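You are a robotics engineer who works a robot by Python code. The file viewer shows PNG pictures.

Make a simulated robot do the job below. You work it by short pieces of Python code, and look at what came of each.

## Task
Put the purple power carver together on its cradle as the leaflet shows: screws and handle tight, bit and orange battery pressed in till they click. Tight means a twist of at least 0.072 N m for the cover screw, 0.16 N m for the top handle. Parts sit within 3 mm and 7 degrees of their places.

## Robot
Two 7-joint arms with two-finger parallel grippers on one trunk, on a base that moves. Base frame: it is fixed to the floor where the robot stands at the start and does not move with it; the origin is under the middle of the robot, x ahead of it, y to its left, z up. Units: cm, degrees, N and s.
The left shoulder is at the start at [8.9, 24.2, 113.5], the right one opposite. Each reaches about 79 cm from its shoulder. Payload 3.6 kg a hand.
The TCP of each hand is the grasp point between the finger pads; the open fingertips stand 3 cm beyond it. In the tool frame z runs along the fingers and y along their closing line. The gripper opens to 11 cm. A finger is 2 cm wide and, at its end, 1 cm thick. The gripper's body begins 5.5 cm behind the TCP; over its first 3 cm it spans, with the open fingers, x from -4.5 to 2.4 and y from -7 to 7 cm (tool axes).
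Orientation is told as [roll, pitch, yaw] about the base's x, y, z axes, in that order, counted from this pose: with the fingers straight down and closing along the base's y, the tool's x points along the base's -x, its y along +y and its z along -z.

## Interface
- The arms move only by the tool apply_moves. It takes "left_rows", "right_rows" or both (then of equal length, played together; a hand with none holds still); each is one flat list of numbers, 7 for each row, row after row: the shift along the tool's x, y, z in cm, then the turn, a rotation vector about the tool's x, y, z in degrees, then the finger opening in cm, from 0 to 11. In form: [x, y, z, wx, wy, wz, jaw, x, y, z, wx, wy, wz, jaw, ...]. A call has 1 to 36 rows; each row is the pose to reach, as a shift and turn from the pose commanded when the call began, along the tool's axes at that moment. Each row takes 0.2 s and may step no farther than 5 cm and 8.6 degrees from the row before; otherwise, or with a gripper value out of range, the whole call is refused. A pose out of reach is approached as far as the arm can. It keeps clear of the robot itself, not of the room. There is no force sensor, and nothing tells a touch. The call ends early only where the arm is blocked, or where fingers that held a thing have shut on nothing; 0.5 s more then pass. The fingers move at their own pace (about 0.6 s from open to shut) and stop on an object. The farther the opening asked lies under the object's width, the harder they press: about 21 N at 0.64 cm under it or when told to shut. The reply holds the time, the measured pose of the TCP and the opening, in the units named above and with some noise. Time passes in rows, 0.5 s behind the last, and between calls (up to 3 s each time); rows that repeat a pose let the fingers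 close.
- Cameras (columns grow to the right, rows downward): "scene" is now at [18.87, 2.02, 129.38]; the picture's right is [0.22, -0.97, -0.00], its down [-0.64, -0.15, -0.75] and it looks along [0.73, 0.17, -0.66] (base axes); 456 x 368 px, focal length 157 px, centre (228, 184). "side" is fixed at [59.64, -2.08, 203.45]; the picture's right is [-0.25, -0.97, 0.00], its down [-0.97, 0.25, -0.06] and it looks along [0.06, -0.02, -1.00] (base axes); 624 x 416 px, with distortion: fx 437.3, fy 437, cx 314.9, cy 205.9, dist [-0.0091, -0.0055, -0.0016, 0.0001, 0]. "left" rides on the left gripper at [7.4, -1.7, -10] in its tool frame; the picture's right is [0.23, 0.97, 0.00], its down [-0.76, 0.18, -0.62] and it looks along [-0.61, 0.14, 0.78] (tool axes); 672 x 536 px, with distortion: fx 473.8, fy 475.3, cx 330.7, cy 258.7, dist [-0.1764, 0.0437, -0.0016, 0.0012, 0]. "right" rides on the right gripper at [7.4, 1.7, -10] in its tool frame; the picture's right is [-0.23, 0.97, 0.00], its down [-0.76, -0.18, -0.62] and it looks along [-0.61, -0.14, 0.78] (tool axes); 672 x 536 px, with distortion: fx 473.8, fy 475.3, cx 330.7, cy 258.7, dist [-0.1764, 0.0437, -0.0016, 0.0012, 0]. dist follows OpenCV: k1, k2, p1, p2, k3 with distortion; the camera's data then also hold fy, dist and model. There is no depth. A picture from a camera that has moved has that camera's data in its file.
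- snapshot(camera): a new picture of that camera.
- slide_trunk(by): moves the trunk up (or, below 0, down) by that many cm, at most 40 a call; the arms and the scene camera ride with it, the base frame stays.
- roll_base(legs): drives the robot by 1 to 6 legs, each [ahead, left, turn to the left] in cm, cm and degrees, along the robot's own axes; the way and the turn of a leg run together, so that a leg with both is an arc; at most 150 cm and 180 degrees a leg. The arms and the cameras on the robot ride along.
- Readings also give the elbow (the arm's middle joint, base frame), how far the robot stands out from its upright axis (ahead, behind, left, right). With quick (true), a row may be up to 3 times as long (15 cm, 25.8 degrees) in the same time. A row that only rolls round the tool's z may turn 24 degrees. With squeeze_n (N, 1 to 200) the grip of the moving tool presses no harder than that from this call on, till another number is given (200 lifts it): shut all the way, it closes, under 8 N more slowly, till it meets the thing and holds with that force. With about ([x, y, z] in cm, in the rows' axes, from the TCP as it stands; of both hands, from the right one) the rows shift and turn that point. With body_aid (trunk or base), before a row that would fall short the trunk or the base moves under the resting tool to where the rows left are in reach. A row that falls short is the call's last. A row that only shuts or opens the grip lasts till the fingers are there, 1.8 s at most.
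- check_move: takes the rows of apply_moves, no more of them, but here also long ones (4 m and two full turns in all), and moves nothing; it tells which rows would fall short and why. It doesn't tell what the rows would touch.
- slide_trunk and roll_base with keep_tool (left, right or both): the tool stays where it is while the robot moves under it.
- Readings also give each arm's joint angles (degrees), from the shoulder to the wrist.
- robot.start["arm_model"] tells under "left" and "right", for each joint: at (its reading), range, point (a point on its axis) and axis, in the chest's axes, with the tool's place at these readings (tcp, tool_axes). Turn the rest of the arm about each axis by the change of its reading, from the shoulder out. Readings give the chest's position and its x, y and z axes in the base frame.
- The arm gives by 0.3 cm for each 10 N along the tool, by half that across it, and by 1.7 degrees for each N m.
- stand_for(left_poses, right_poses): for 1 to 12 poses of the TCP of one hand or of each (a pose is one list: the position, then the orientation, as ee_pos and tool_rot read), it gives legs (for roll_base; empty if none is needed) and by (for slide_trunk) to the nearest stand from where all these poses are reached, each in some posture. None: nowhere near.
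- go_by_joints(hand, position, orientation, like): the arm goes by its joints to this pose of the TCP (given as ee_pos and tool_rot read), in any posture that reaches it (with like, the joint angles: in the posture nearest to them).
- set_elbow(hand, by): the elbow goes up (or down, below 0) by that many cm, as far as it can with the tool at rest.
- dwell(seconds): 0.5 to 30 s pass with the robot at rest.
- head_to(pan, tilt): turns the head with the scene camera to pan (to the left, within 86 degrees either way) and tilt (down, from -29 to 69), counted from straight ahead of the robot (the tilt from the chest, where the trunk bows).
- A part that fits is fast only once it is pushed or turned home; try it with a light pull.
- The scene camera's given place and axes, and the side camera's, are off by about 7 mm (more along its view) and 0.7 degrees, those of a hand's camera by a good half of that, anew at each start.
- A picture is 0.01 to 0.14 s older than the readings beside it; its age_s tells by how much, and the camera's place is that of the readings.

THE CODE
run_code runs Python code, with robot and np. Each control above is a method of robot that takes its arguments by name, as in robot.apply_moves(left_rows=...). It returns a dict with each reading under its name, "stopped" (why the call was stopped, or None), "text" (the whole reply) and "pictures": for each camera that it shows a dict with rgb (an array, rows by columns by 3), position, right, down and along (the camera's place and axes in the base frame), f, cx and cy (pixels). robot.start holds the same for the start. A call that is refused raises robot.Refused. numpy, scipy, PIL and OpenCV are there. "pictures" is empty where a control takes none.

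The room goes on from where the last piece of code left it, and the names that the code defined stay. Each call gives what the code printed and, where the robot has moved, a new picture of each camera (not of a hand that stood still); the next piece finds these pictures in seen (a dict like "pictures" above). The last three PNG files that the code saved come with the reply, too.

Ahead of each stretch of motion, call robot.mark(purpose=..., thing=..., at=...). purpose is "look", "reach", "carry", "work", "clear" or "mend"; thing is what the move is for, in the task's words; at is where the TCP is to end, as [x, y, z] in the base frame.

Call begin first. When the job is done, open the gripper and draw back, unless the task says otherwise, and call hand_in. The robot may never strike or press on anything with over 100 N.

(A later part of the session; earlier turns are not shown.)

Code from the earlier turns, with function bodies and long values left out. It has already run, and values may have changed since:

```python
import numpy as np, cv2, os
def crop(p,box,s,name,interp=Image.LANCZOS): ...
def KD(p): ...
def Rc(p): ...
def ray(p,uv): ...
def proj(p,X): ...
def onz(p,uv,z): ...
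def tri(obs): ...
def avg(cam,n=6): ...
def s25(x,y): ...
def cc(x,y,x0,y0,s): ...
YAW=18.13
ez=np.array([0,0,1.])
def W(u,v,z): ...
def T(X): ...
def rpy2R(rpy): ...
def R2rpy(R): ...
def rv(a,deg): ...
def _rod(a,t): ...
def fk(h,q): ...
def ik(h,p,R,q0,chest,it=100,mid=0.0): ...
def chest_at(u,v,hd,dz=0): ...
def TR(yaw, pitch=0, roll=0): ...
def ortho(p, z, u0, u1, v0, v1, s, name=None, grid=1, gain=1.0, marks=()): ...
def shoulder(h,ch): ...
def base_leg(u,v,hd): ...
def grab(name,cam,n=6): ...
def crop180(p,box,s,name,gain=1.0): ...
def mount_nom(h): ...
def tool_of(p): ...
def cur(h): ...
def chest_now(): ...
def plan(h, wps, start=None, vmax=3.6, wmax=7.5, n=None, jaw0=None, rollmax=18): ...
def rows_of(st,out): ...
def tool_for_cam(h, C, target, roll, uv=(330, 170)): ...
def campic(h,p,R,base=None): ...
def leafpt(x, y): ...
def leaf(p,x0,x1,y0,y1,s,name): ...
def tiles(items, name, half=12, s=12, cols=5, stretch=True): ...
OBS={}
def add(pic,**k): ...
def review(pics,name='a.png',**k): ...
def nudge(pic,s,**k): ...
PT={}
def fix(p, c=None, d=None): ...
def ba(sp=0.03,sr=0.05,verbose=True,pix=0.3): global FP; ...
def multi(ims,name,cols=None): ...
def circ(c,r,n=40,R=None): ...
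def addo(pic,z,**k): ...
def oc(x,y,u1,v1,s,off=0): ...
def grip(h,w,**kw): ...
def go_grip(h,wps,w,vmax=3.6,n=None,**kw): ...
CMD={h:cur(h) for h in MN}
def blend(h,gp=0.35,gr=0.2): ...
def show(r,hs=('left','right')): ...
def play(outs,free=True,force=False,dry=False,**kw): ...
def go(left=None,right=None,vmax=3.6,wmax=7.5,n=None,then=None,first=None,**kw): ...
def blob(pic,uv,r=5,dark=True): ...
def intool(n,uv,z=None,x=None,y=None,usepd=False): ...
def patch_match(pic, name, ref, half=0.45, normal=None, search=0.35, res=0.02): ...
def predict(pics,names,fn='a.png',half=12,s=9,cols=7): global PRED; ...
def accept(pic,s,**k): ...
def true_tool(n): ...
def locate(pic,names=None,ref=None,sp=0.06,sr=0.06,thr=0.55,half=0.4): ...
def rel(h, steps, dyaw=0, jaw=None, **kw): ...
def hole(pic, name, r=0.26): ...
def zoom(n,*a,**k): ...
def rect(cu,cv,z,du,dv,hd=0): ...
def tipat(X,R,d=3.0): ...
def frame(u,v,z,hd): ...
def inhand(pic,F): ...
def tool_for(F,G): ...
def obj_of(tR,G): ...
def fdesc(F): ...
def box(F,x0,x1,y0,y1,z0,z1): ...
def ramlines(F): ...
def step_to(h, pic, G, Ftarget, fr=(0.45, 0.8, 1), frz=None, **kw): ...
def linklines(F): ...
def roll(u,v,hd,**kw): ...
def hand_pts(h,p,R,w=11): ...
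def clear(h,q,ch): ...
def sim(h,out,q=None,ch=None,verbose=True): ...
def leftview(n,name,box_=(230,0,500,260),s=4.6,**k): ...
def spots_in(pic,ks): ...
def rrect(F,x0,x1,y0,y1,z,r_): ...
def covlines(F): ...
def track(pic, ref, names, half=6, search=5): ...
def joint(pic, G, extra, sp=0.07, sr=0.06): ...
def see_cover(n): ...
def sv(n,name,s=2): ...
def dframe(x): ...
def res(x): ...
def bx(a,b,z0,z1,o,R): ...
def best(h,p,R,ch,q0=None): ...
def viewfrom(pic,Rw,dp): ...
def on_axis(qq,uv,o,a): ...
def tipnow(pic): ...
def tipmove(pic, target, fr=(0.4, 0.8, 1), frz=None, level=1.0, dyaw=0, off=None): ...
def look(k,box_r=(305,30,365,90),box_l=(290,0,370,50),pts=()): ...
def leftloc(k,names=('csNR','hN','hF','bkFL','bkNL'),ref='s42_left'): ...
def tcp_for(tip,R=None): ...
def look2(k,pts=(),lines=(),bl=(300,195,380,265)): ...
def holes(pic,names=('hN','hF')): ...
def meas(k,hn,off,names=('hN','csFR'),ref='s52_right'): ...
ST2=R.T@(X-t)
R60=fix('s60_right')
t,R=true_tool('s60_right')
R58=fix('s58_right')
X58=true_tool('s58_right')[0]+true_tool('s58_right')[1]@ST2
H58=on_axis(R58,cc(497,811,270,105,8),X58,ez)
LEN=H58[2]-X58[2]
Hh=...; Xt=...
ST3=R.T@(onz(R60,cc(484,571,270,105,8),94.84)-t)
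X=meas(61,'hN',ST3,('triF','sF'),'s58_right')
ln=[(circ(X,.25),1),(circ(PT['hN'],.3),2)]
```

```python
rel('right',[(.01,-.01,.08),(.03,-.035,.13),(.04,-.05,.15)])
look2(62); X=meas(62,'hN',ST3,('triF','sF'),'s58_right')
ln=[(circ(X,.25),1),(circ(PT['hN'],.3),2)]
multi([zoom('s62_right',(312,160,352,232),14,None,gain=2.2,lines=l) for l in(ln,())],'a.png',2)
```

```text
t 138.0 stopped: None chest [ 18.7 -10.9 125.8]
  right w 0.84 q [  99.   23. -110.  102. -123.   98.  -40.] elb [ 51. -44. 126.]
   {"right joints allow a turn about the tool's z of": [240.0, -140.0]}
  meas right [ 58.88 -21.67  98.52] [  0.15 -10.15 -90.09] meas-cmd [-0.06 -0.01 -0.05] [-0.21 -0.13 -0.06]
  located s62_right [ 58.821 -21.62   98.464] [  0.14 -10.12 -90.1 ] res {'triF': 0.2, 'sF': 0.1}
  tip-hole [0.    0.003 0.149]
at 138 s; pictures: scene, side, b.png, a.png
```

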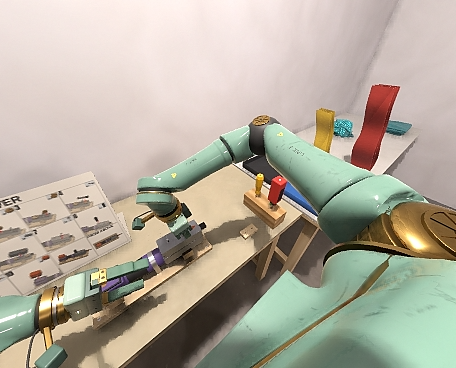

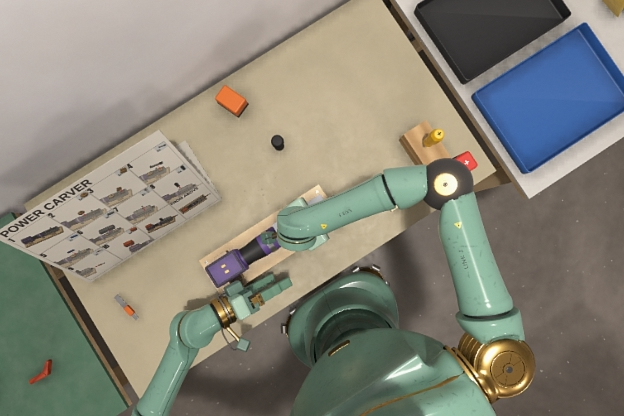

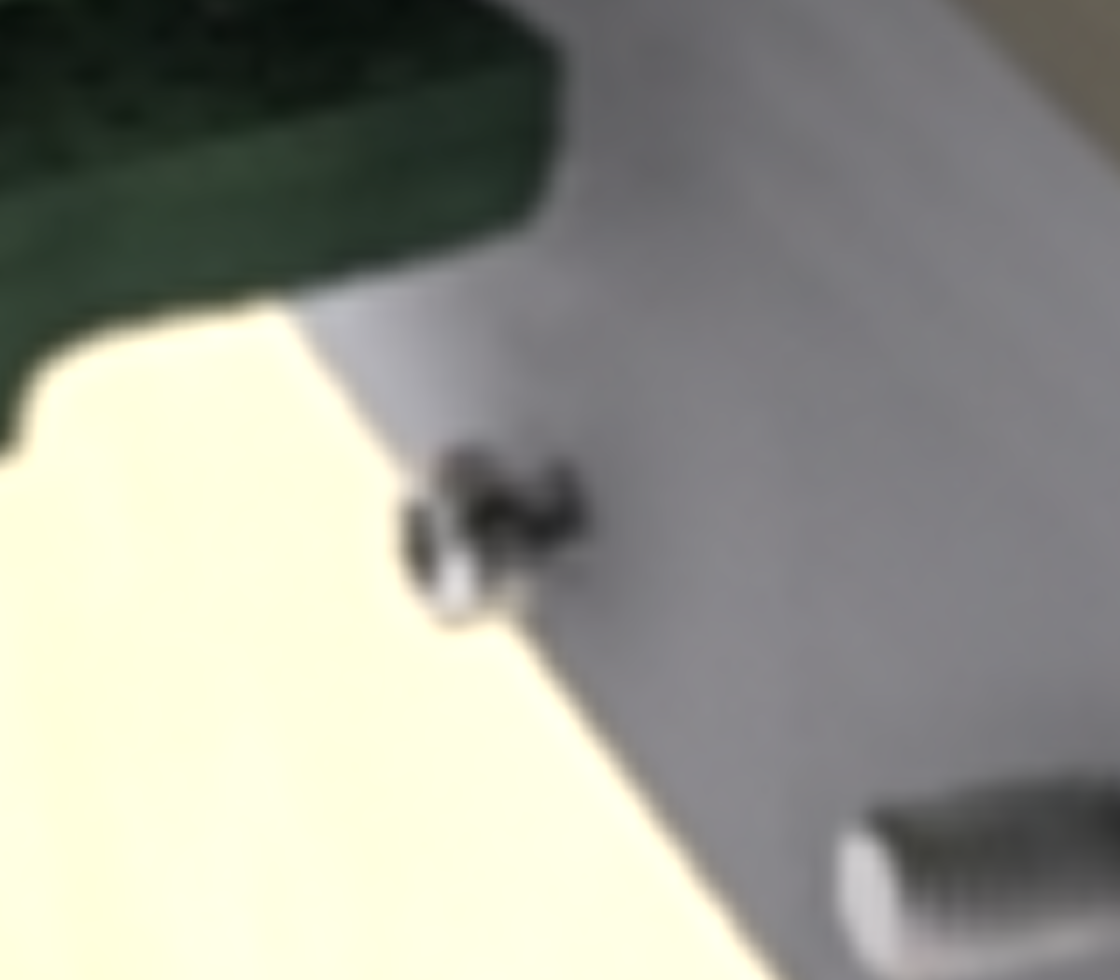

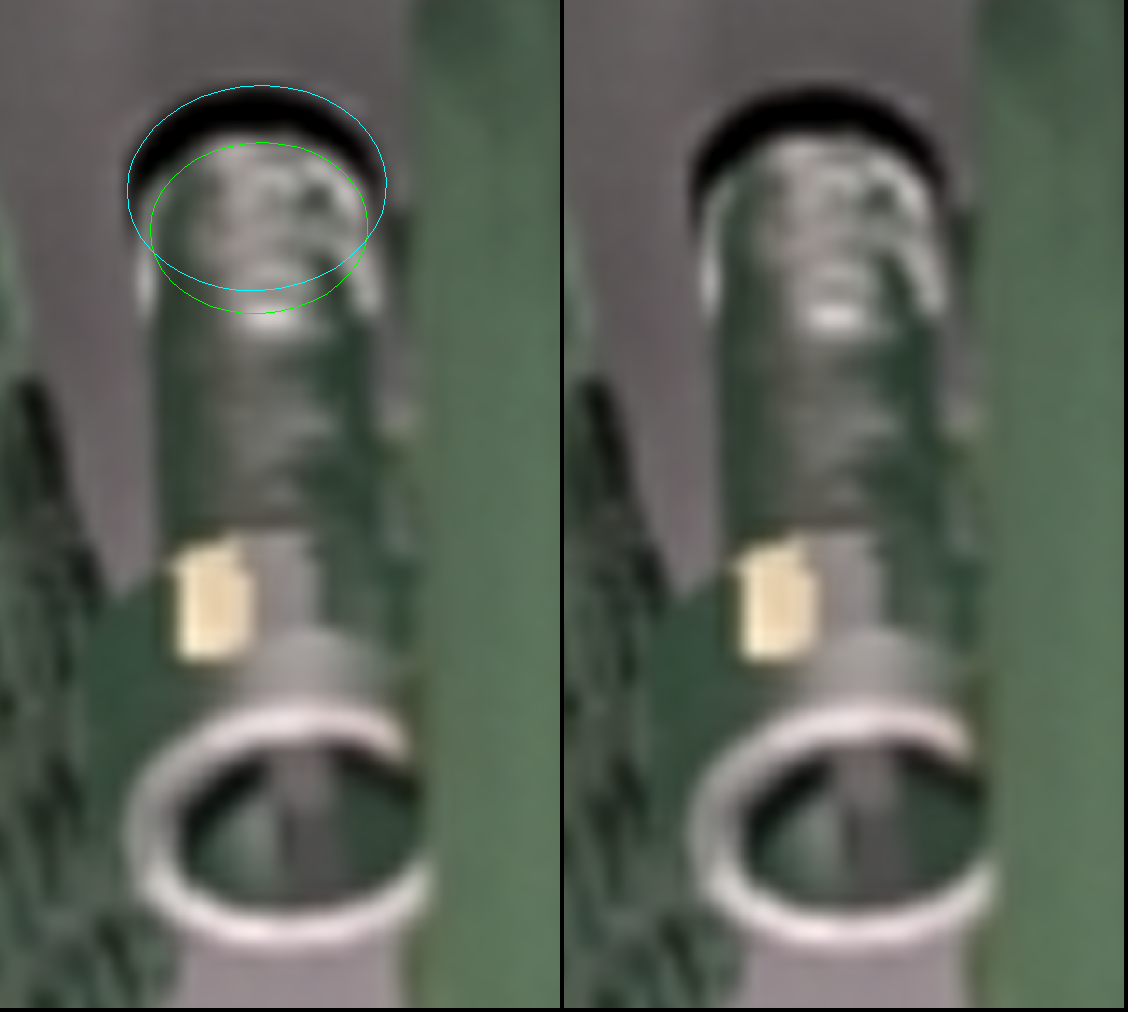

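```python
rel('right',[(.012,-.02,-.08),(.015,-.025,-.2),(.015,-.025,-.32)])
look2(63); X=meas(63,'hN',ST3,('triF','sF'),'s58_right')
ln=[(circ(X,.25),1),(circ(PT['hN'],.3),2)]
multi([zoom('s63_right',(312,160,352,232),14,None,gain=2.2,lines=l) for l in(ln,())],'a.png',2)
```

```text
t 138.9 stopped: None chest [ 18.7 -10.9 125.8]
  right w 0.84 q [  98.   23. -110.  102. -123.   98.  -40.] elb [ 50. -44. 126.]
   {"right joints allow a turn about the tool's z of": [240.0, -140.0]}
  meas right [ 58.93 -21.77  98.28] [  0.24 -10.11 -90.08] meas-cmd [-0.03 -0.08  0.03] [-0.18 -0.22 -0.03]
  located s63_right [ 58.902 -21.677  98.167] [  0.23 -10.09 -90.07] res {'triF': 0.2, 'sF': 0.1}
  tip-hole [ 0.088 -0.051 -0.148]
at 139 s; pictures: scene, side, b.png, a.png
```

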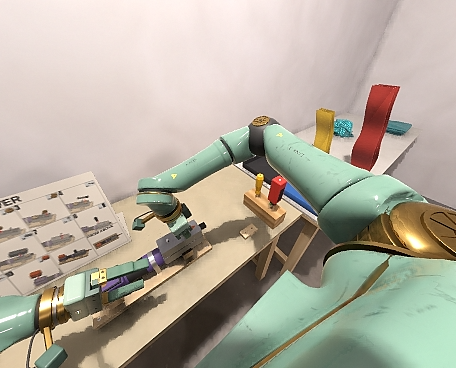

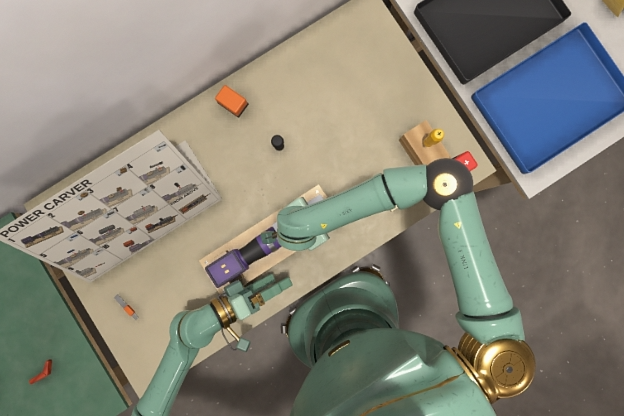

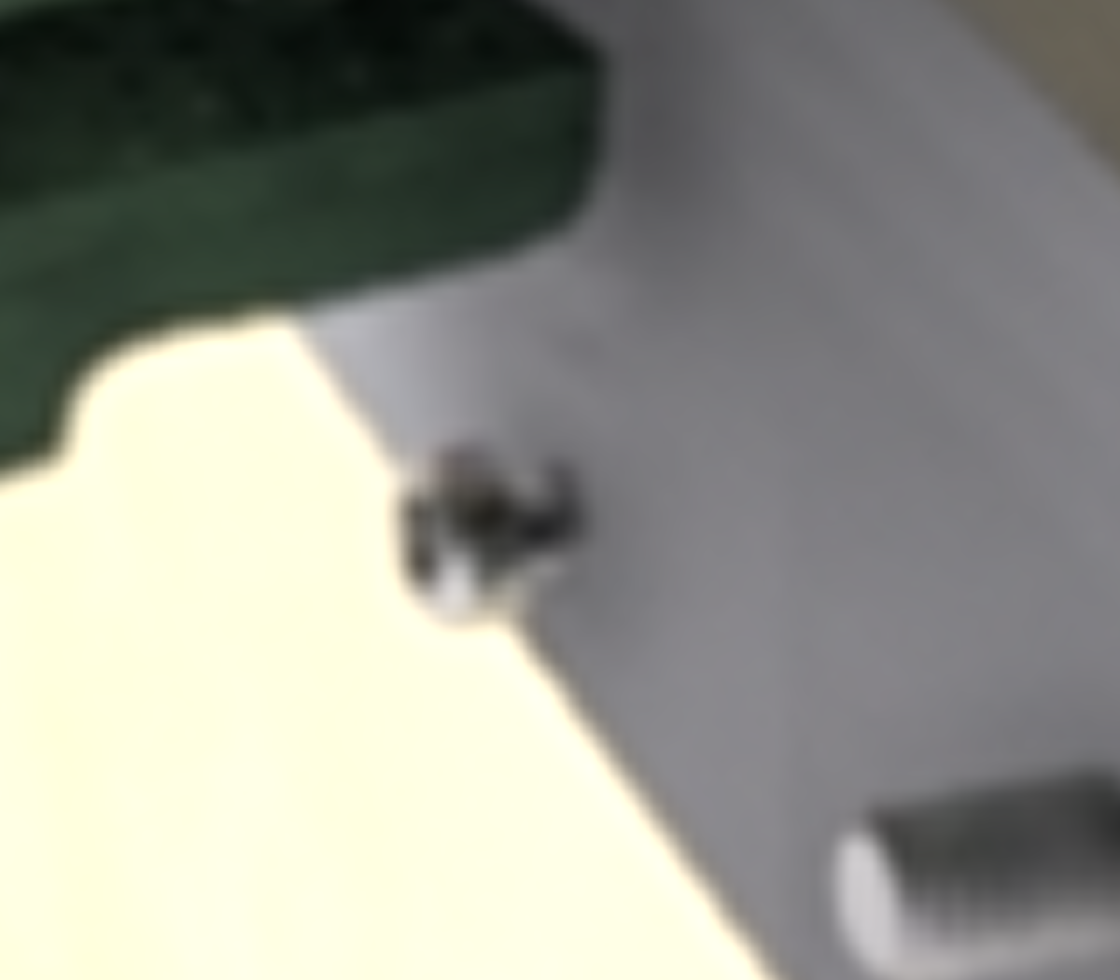

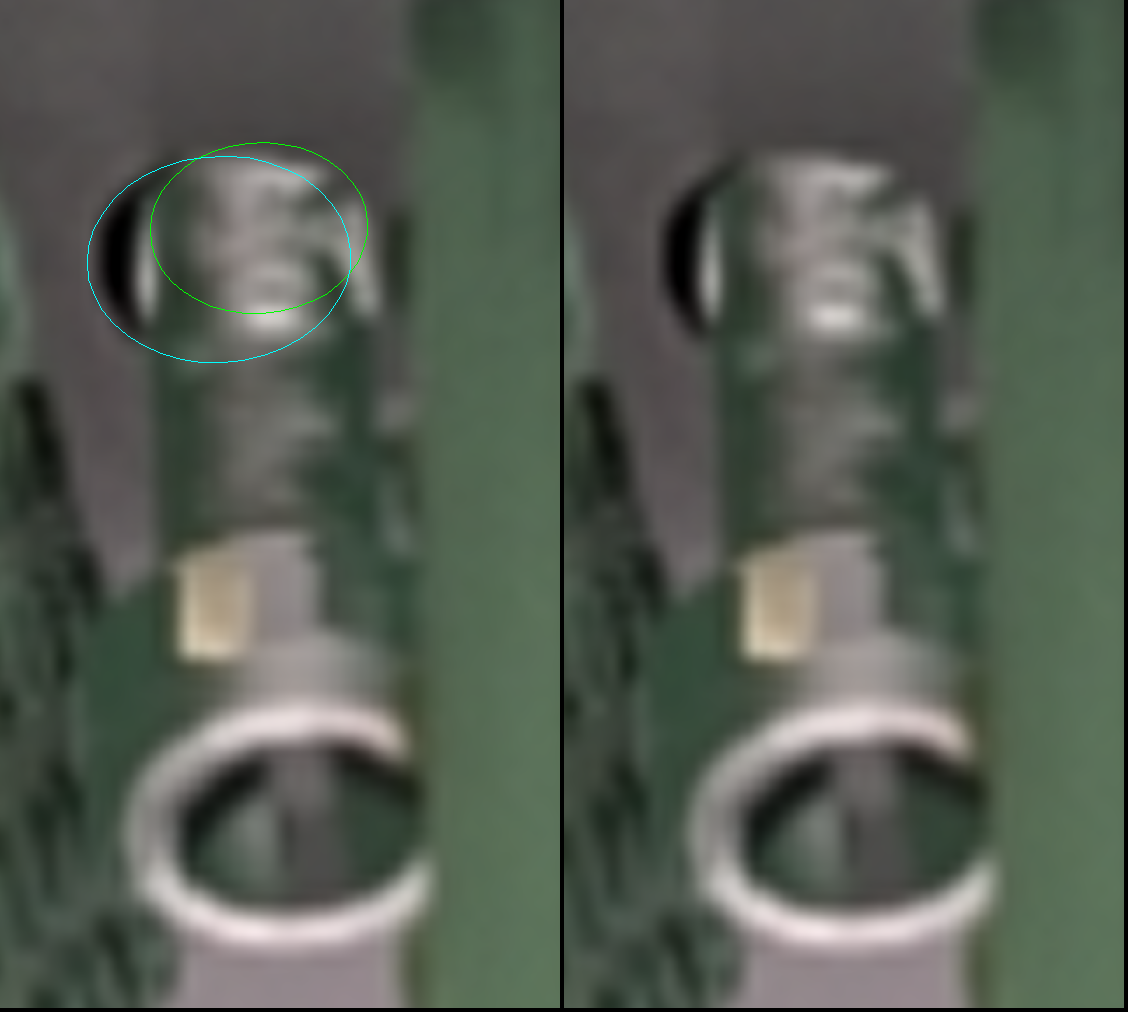

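```python
rel('right',[(-.02,.01,-.06),(-.03,.015,-.13),(-.035,.02,-.19)])
look2(64); X=meas(64,'hN',ST3,('triF','sF'),'s58_right')
ln=[(circ(X,.25),1),(circ(PT['hN'],.3),2)]
multi([zoom('s64_right',(312,160,352,232),14,None,gain=2.2,lines=l) for l in(ln,())],'a.png',2)
```

```text
t 139.8 stopped: None chest [ 18.7 -10.9 125.8]
  right w 0.84 q [  98.   23. -110.  102. -123.   97.  -40.] elb [ 51. -45. 126.]
   {"right joints allow a turn about the tool's z of": [240.0, -140.0]}
  meas right [ 58.77 -21.71  98.05] [  0.13 -10.06 -90.04] meas-cmd [-0.15 -0.05 -0.02] [-0.12 -0.11 -0.01]
  located s64_right [ 58.785 -21.649  98.027] [  0.13 -10.06 -90.03] res {'triF': 0.3, 'sF': 0.3}
  tip-hole [-0.035 -0.022 -0.288]
at 140 s; pictures: scene, side, b.png, a.png
```

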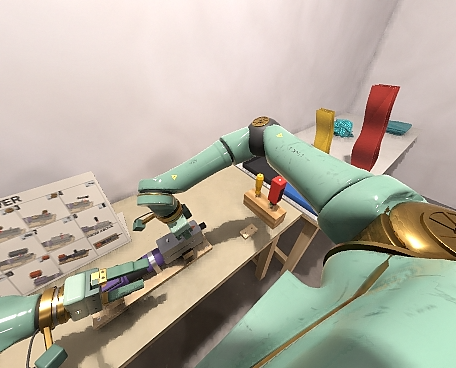

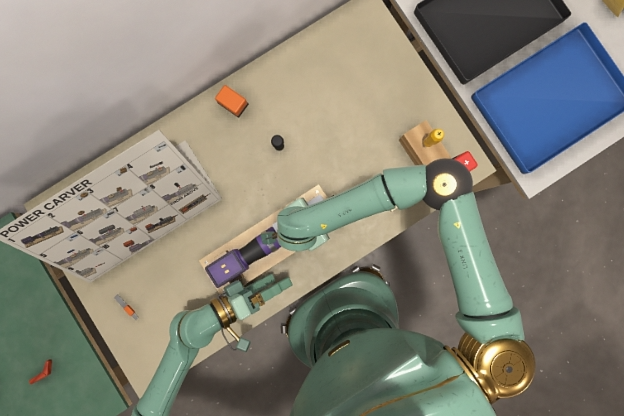

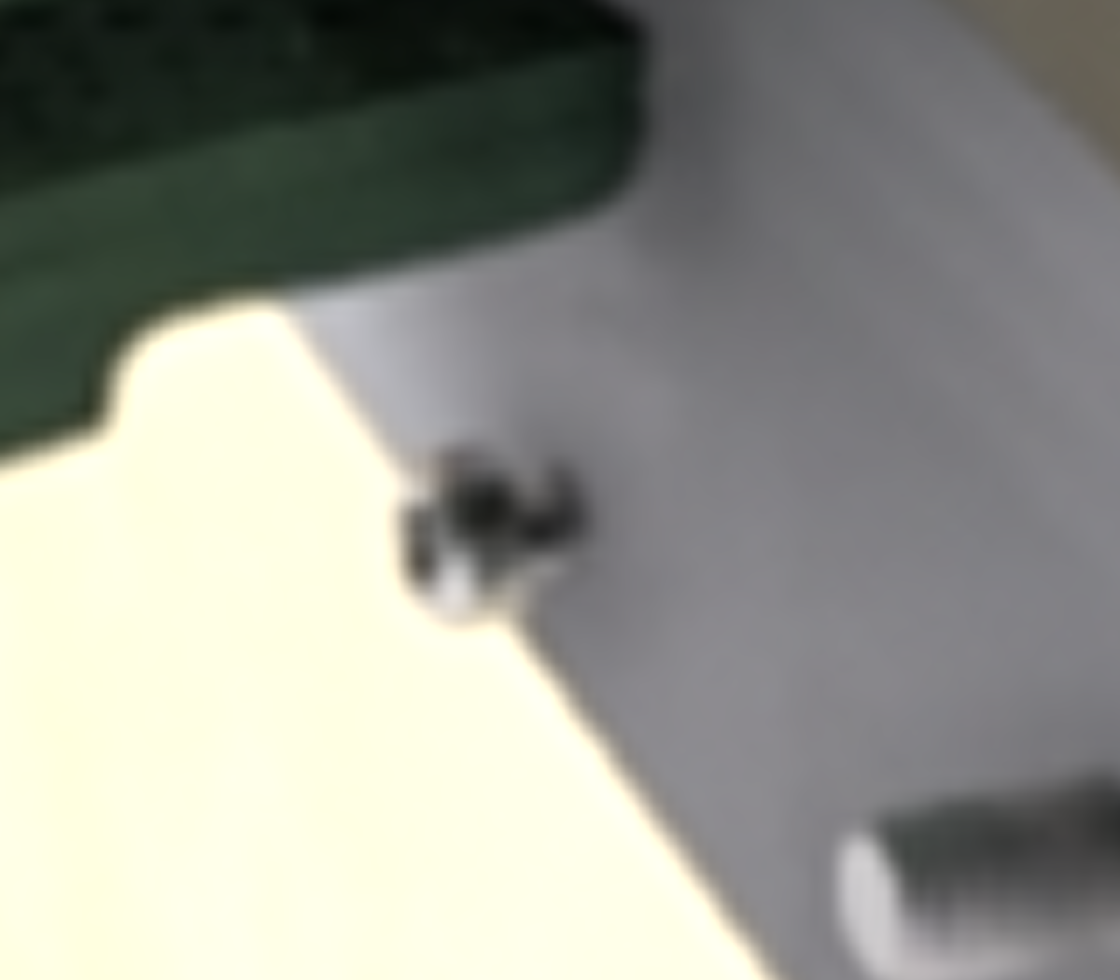

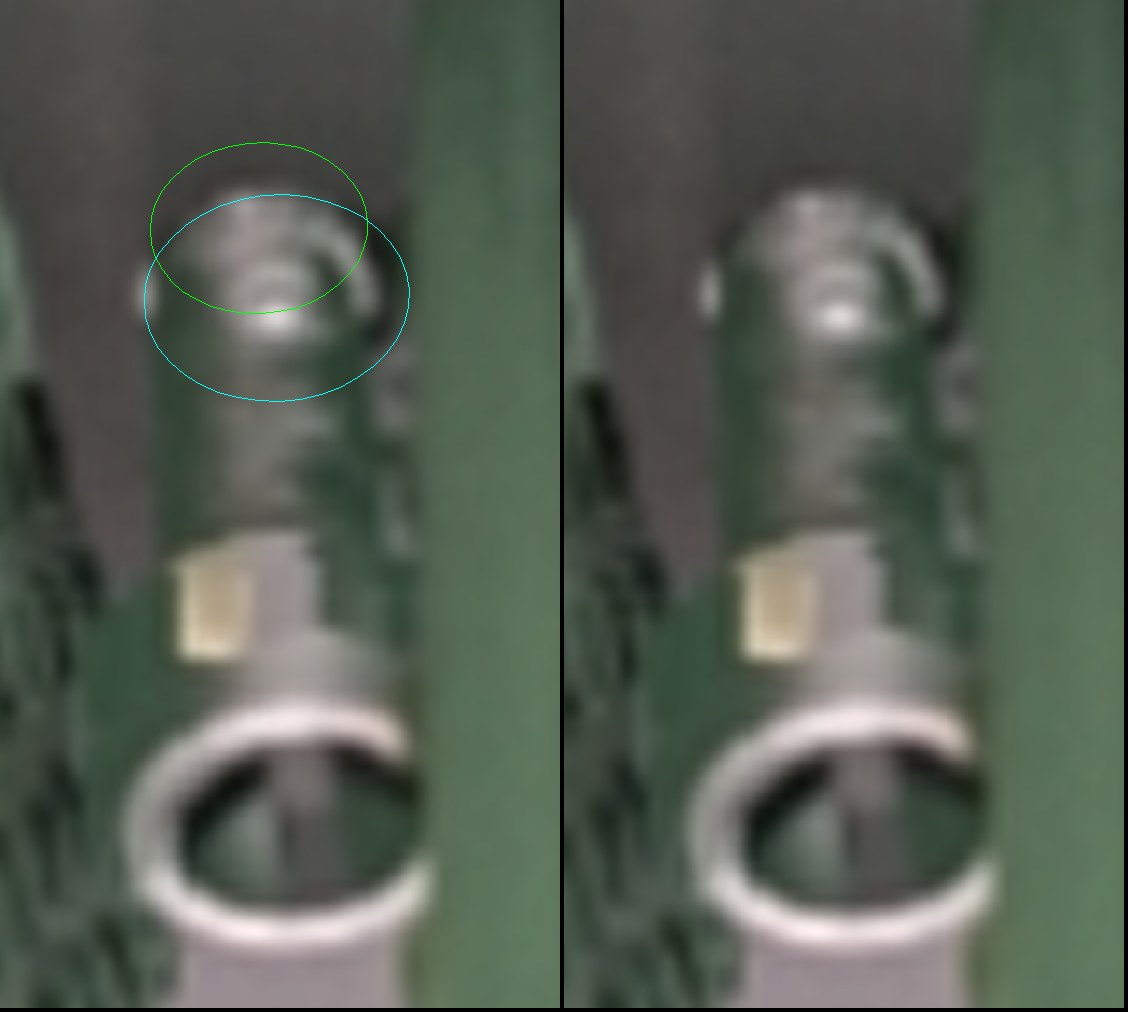

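```python
rel('right',[(0,0,0)],jaw=1.4)
look2(65); meas(65,'hN',ST3,('sF',),'s58_right'); leftloc(65,('csNR','bkFL'))
ln=[(circ(PT['hN'],.3),2)]
zoom('s65_right',(290,145,380,230),12,'a.png',gain=1.8,lines=ln); zoom('s65_left',(305,165,360,205),20,'b.png',gain=1.3,lines=ln)
```

```text
t 140.6 stopped: None chest [ 18.7 -10.9 125.8]
  right w 1.42 q [  98.   23. -110.  102. -123.   97.  -40.] elb [ 51. -45. 126.]
   {"right joints allow a turn about the tool's z of": [240.0, -140.0]}
  meas right [ 58.85 -21.61  98.01] [  0.07 -10.03 -90.  ] meas-cmd [-0.07  0.06 -0.05] [-0.09 -0.06  0.01]
  located s65_right [ 58.804 -21.619  98.014] [  0.06 -10.03 -90.01] res {'sF': 0.0}
  tip-hole [-0.021  0.01  -0.302]
  located s65_left [ 51.626  -5.727 102.246] [-67.86  -8.68  -8.31] res {'csNR': 0.2, 'bkFL': 0.3}
at 141 s; pictures: scene, right, side, a.png, b.png
```

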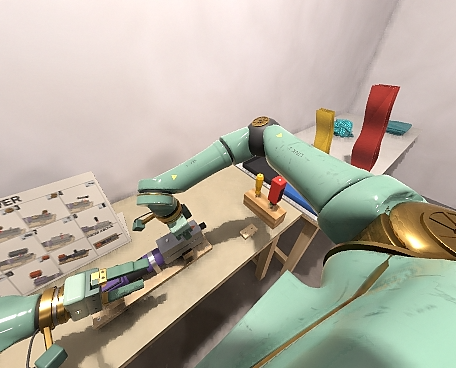

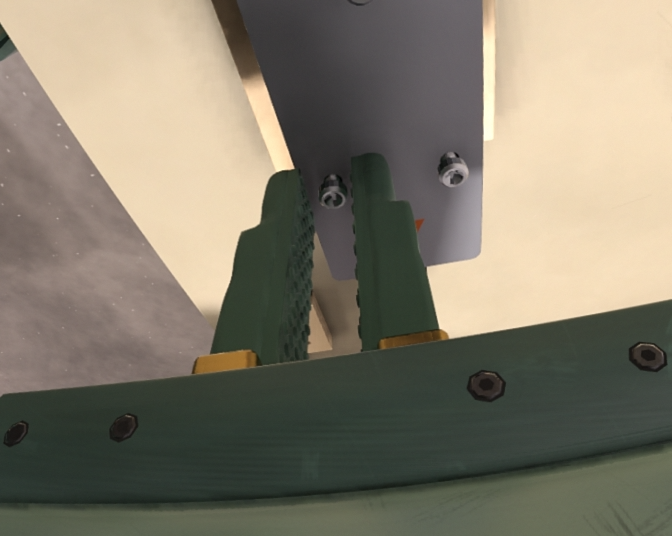

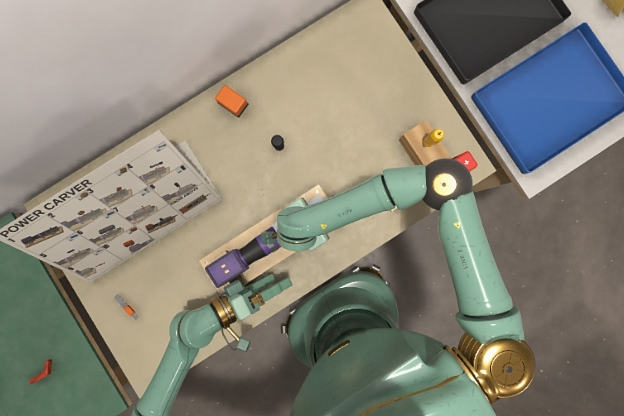

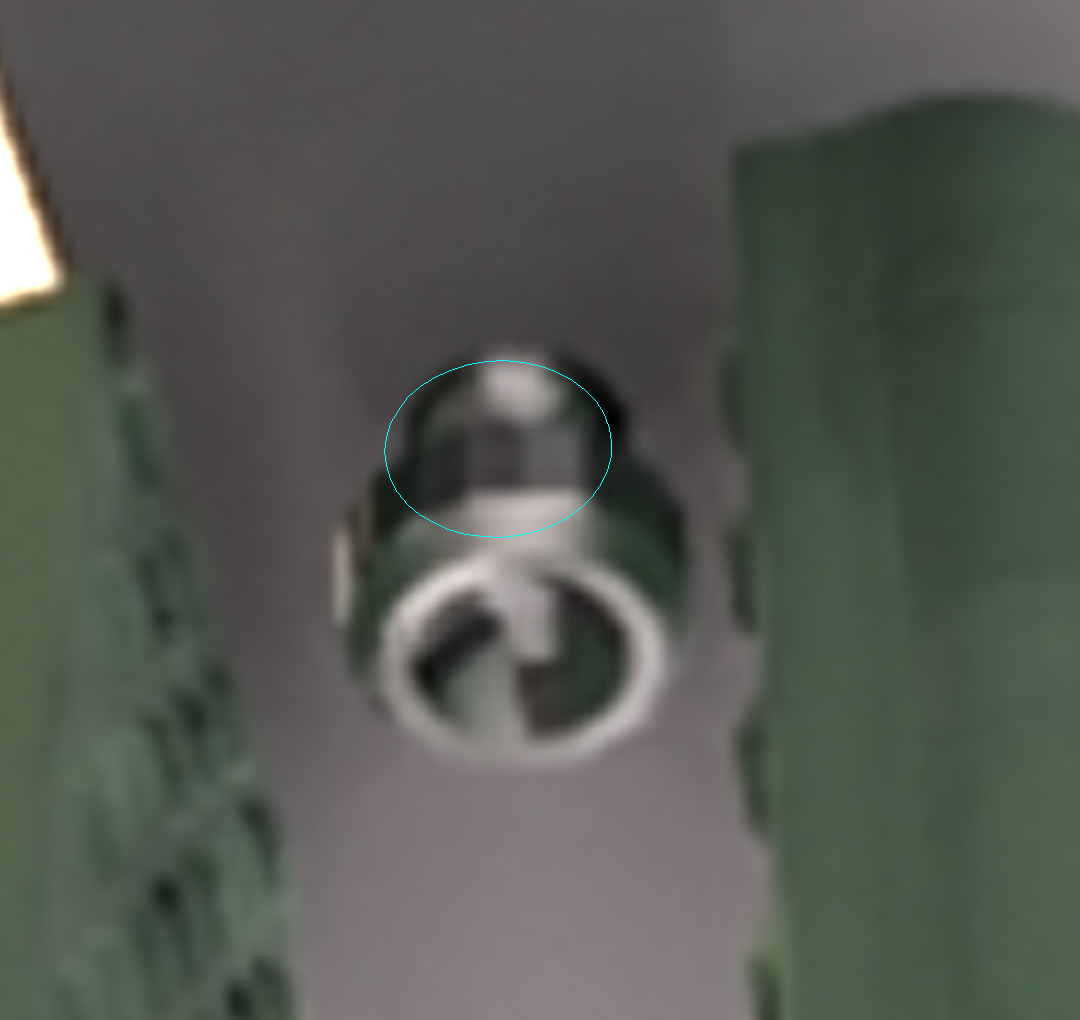

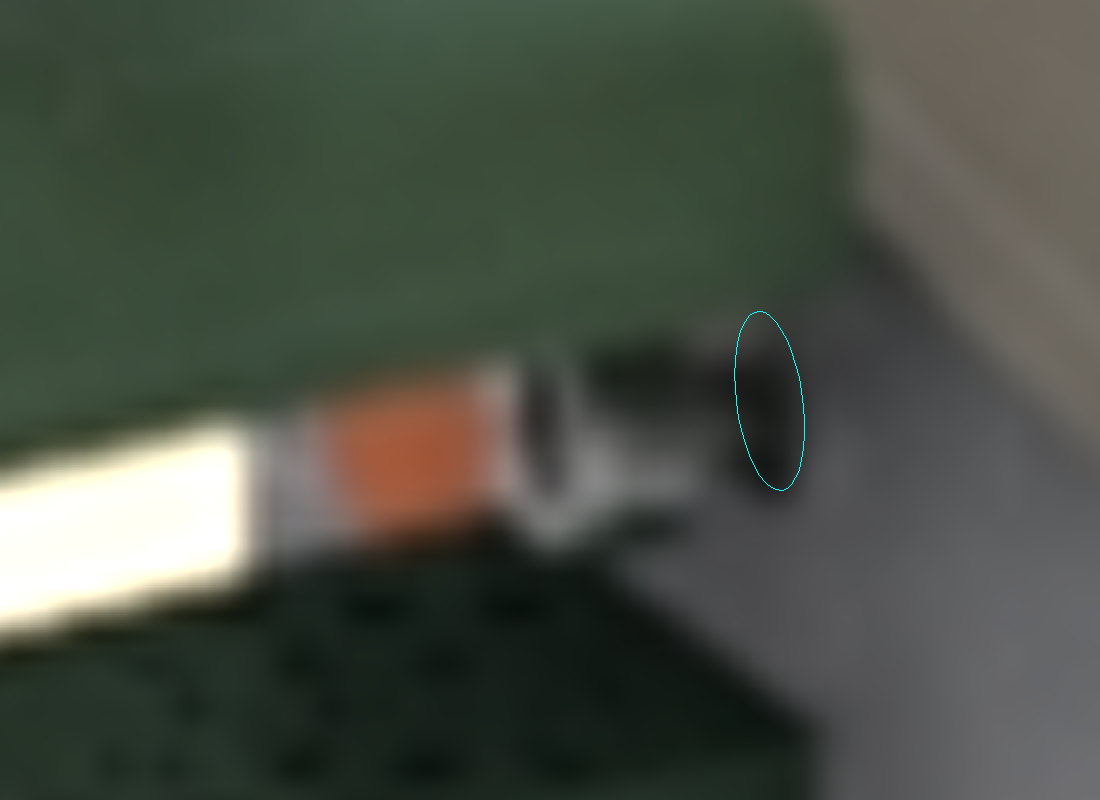

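```python
holes_px=cc(522,660,290,145,12)
PT['sN']=PT['hN']+[0,0,0.79]; print(T(onz(fix('s65_right'),holes_px,95.63)))
grab('s65_side','side'); zoom('s65_side',(420,115,500,195),10,'a.png',pts=[W(51.39,-57.35,106.6)],lines=[(l,1) for l in bx(2.1,2.0,0,-10.5,W(51.39,-57.35,106.6),rv(ez,YAW))])
p,Rk=CMD['right']; Rd=TR(-90); pd_=W(51.38,-57.35,101.75)
pre=[(p+[0,0,z],Rk,1.4) for z in(.6,1.7)]
outD=pre+plan('right',[(p+W(-.6,-2,4.0),Rk,2.5),(W(53,-38,104),TR(-90,4),7),(W(51.4,-50,103.4),Rd,7),(pd_+W(0,1.2,0.9),Rd,6.6),(pd_,Rd,6.0)],start=pre[-1][:2],vmax=3.0,jaw0=1.4)[1]
print([T(o[0]).round(1).tolist() for o in outD]); play({'right':outD},dry=True)
```

```text
[ 58.85  -22.099  95.63 ]
[[58.9, -21.7, 98.7], [58.9, -21.7, 99.8], [58.8, -22.2, 100.6], [58.2, -24.0, 102.2], [57.4, -26.3, 102.8], [56.4, -28.9, 103.3], [55.3, -31.7, 103.7], [54.2, -34.5, 103.9], [53.2, -37.3, 104.0], [52.5, -40.0, 104.0], [52.0, -42.8, 103.9], [51.7, -45.6, 103.7], [51.5, -48.5, 103.5], [51.3, -51.3, 103.3], [51.4, -54.2, 103.0], [51.4, -56.7, 102.4], [51.4, -57.4, 101.8]]
17 rows; every row is in reach
  sim right [ 115.   89. -119.  113. -123.   98.  -96.] err 0.0 elbow [ 24. -66. 125.] min elbow z 125 clear {'red': 6.2, 'yellow': 11.9}
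at 141 s; pictures: scene, side, a.png
```

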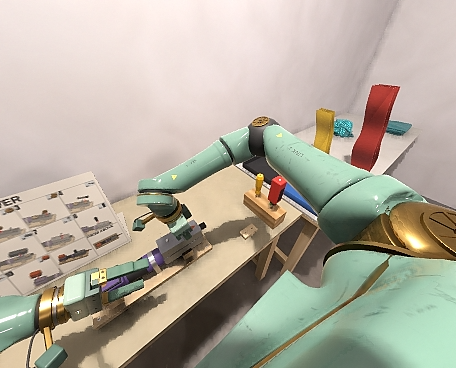

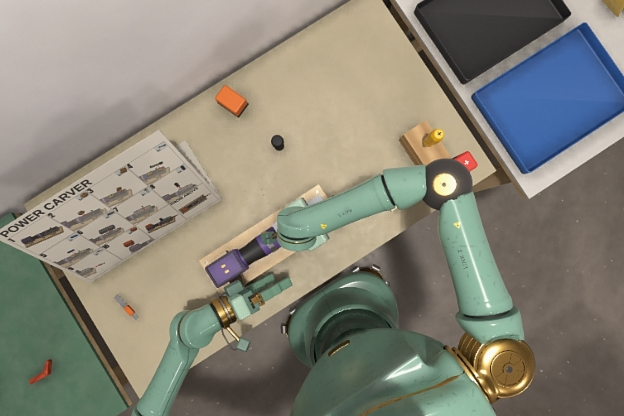

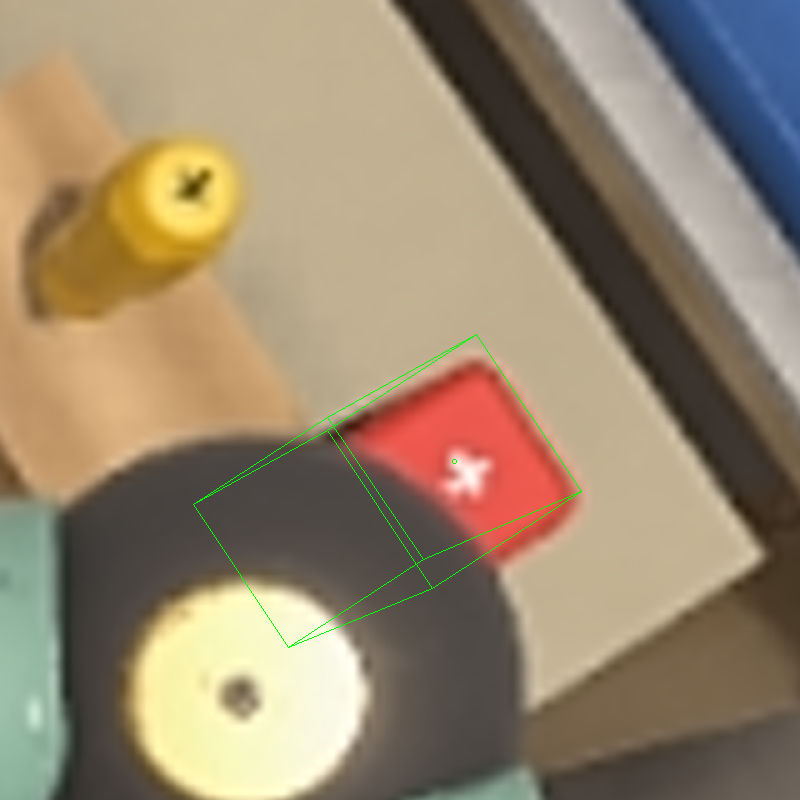

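```python
print(T(onz(fix('s65_side'),cc(465,475,420,115,10),106.6)))
pd_=W(51.2,-57.35,101.8)
outD=pre+plan('right',[(p+W(-.6,-2,4.0),Rk,2.5),(W(53,-38,104),TR(-90,4),7),(W(51.15,-50,103.4),Rd,7),(pd_+W(-.05,1.2,0.9),Rd,6.8),(pd_,Rd,6.4)],start=pre[-1][:2],vmax=3.0,jaw0=1.4)[1]
robot.mark(purpose='reach',thing='screwdriver',at=list(pd_))
play({'right':outD},free=False,squeeze_n=200)
grab('s66_right','right'); grab('s66_left','left')
multi([zoom(n,(180,50,470,390),2.2,None) for n in('s49_right','s66_right')],'a.png',2)
zoom('s66_left',(100,0,300,80),6,'b.png')
```

```text
[ 51.009 -57.374 106.6  ]
t 144.4 stopped: None chest [ 18.7 -10.9 125.8]
  right w 6.36 q [ 112.   90. -115.  113. -124.   98.  -96.] elb [ 24. -66. 125.]
   {"right joints allow a turn about the tool's z of": [260.0, -70.0]}
  meas right [ 51.09 -57.48 101.67] [  0.01  -0.06 -89.74] meas-cmd [-0.11 -0.13 -0.13] [-0.06 -0.01  0.26]
at 144 s; pictures: scene, right, side, a.png, b.png
```

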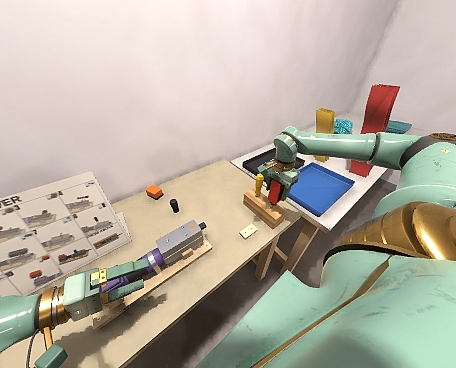

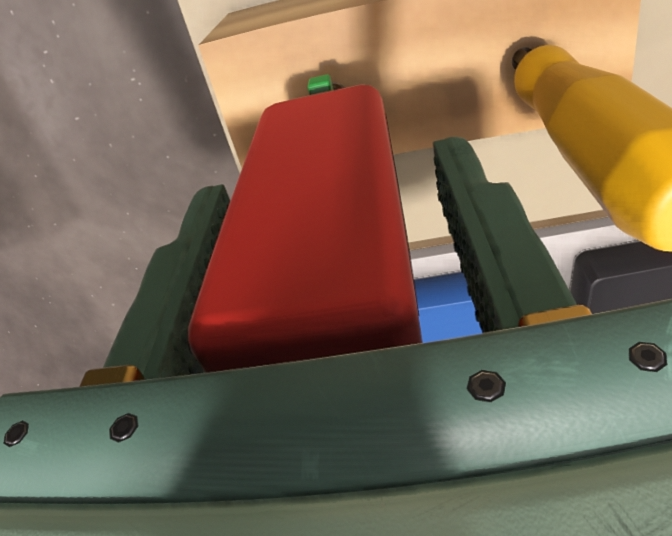

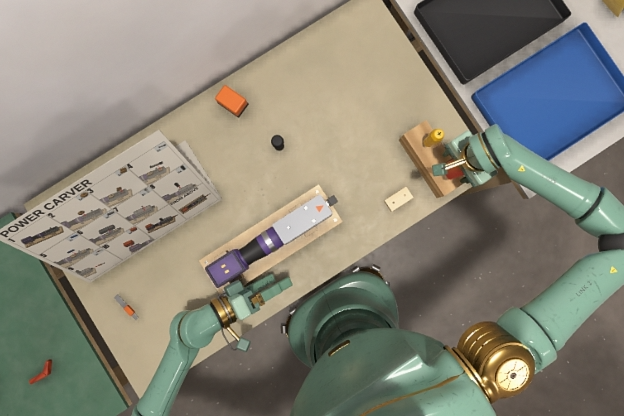

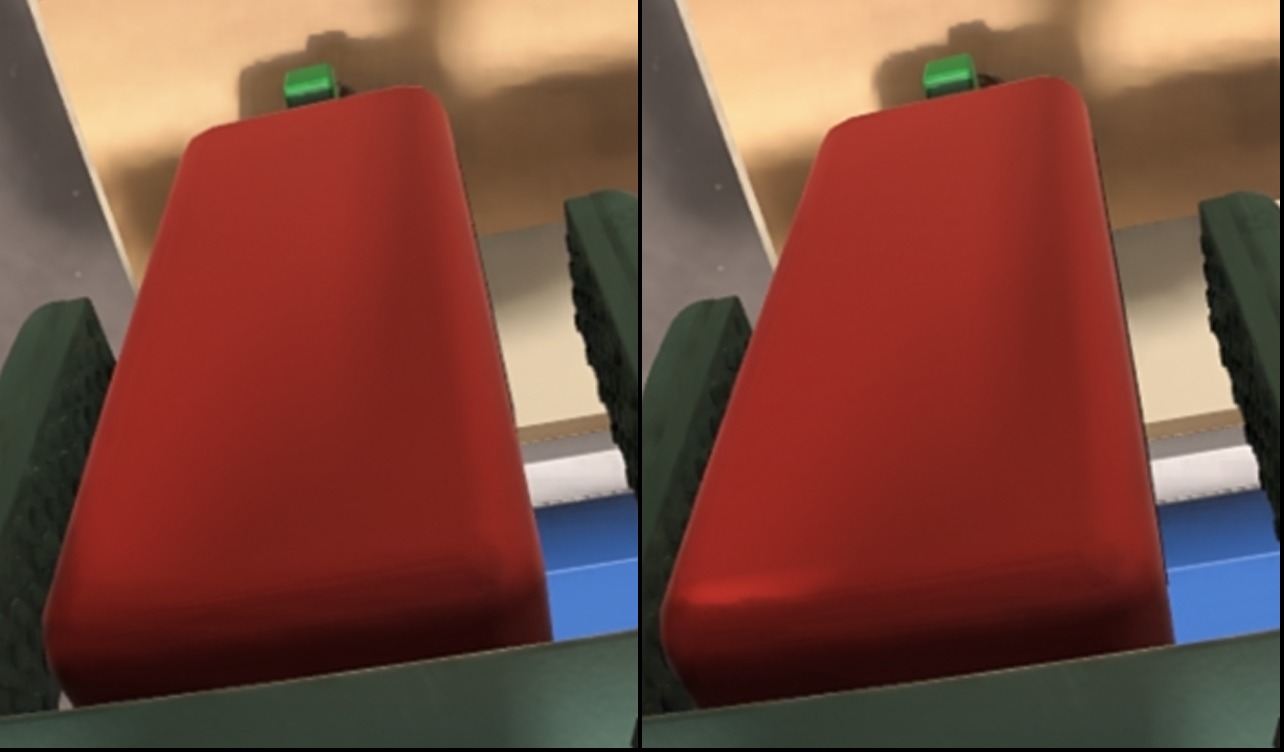

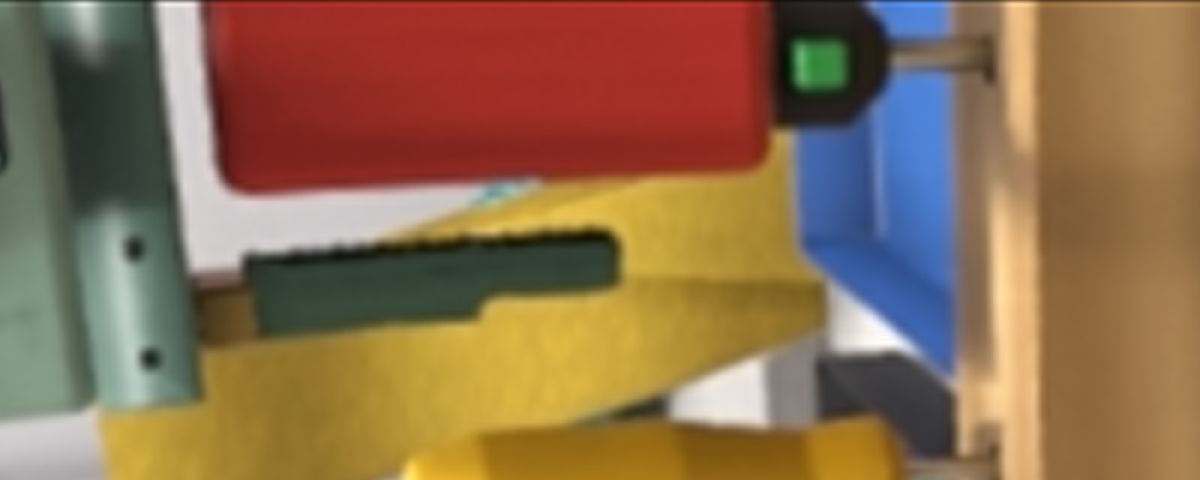

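```python
r=rel('right',[(0,0,0)],jaw=0)
assert abs(r['right_width']-4.18)<.15
p,Rk=CMD['right']; ph=tcp_for(PT['sF']+[0,0,1.2])
robot.mark(purpose='carry',thing='screwdriver',at=list(ph))
way=[(p+W(.08,0.02,4),Rk,0),(p+W(.1,0.05,7.5),Rk,0),(p+W(.4,3,10.2),Rk,0),(W(56,-38,115.8),Rk,0),(ph+W(-1,-2.5,1.2),Rk,0),(ph,Rk,0)]
go(right=way,vmax=2.4,free=False)
def look3(k,bl=(290,205,370,260),pts=(),lines=()):
    grab('s%d_right'%k,'right'); grab('s%d_left'%k,'left')
    zoom('s%d_right'%k,(245,15,385,115),8,'a.png',gain=1.3,pts=pts,lines=lines); zoom('s%d_left'%k,bl,15,'b.png',gain=1.1,pts=pts,lines=lines)
look3(67,pts=[PT['sF'],PT['sN']],bl=(270,205,360,265))
```

```text
t 145.4 stopped: None chest [ 18.7 -10.9 125.8]
  right w 4.19 q [ 112.   90. -115.  114. -124.   98.  -96.] elb [ 24. -66. 125.]
   {"right joints allow a turn about the tool's z of": [260.0, -70.0]}
  meas right [ 51.27 -57.48 101.8 ] [  0.28  -0.17 -89.68] meas-cmd [ 0.07 -0.13  0.  ] [-0.17 -0.28  0.32]
t 150.0 stopped: None chest [ 18.7 -10.9 125.7]
  right w 4.19 q [ 111.   29.  -97.   97. -111.  108.  -58.] elb [ 49. -47. 133.]
   {"right joints allow a turn about the tool's z of": [260.0, -110.0]}
  meas right [ 62.35 -22.05 114.19] [  0.09  -0.14 -89.77] meas-cmd [-0.13  0.15 -0.11] [-0.14 -0.09  0.23]
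at 150 s; pictures: scene, right, side, a.png, b.png
```

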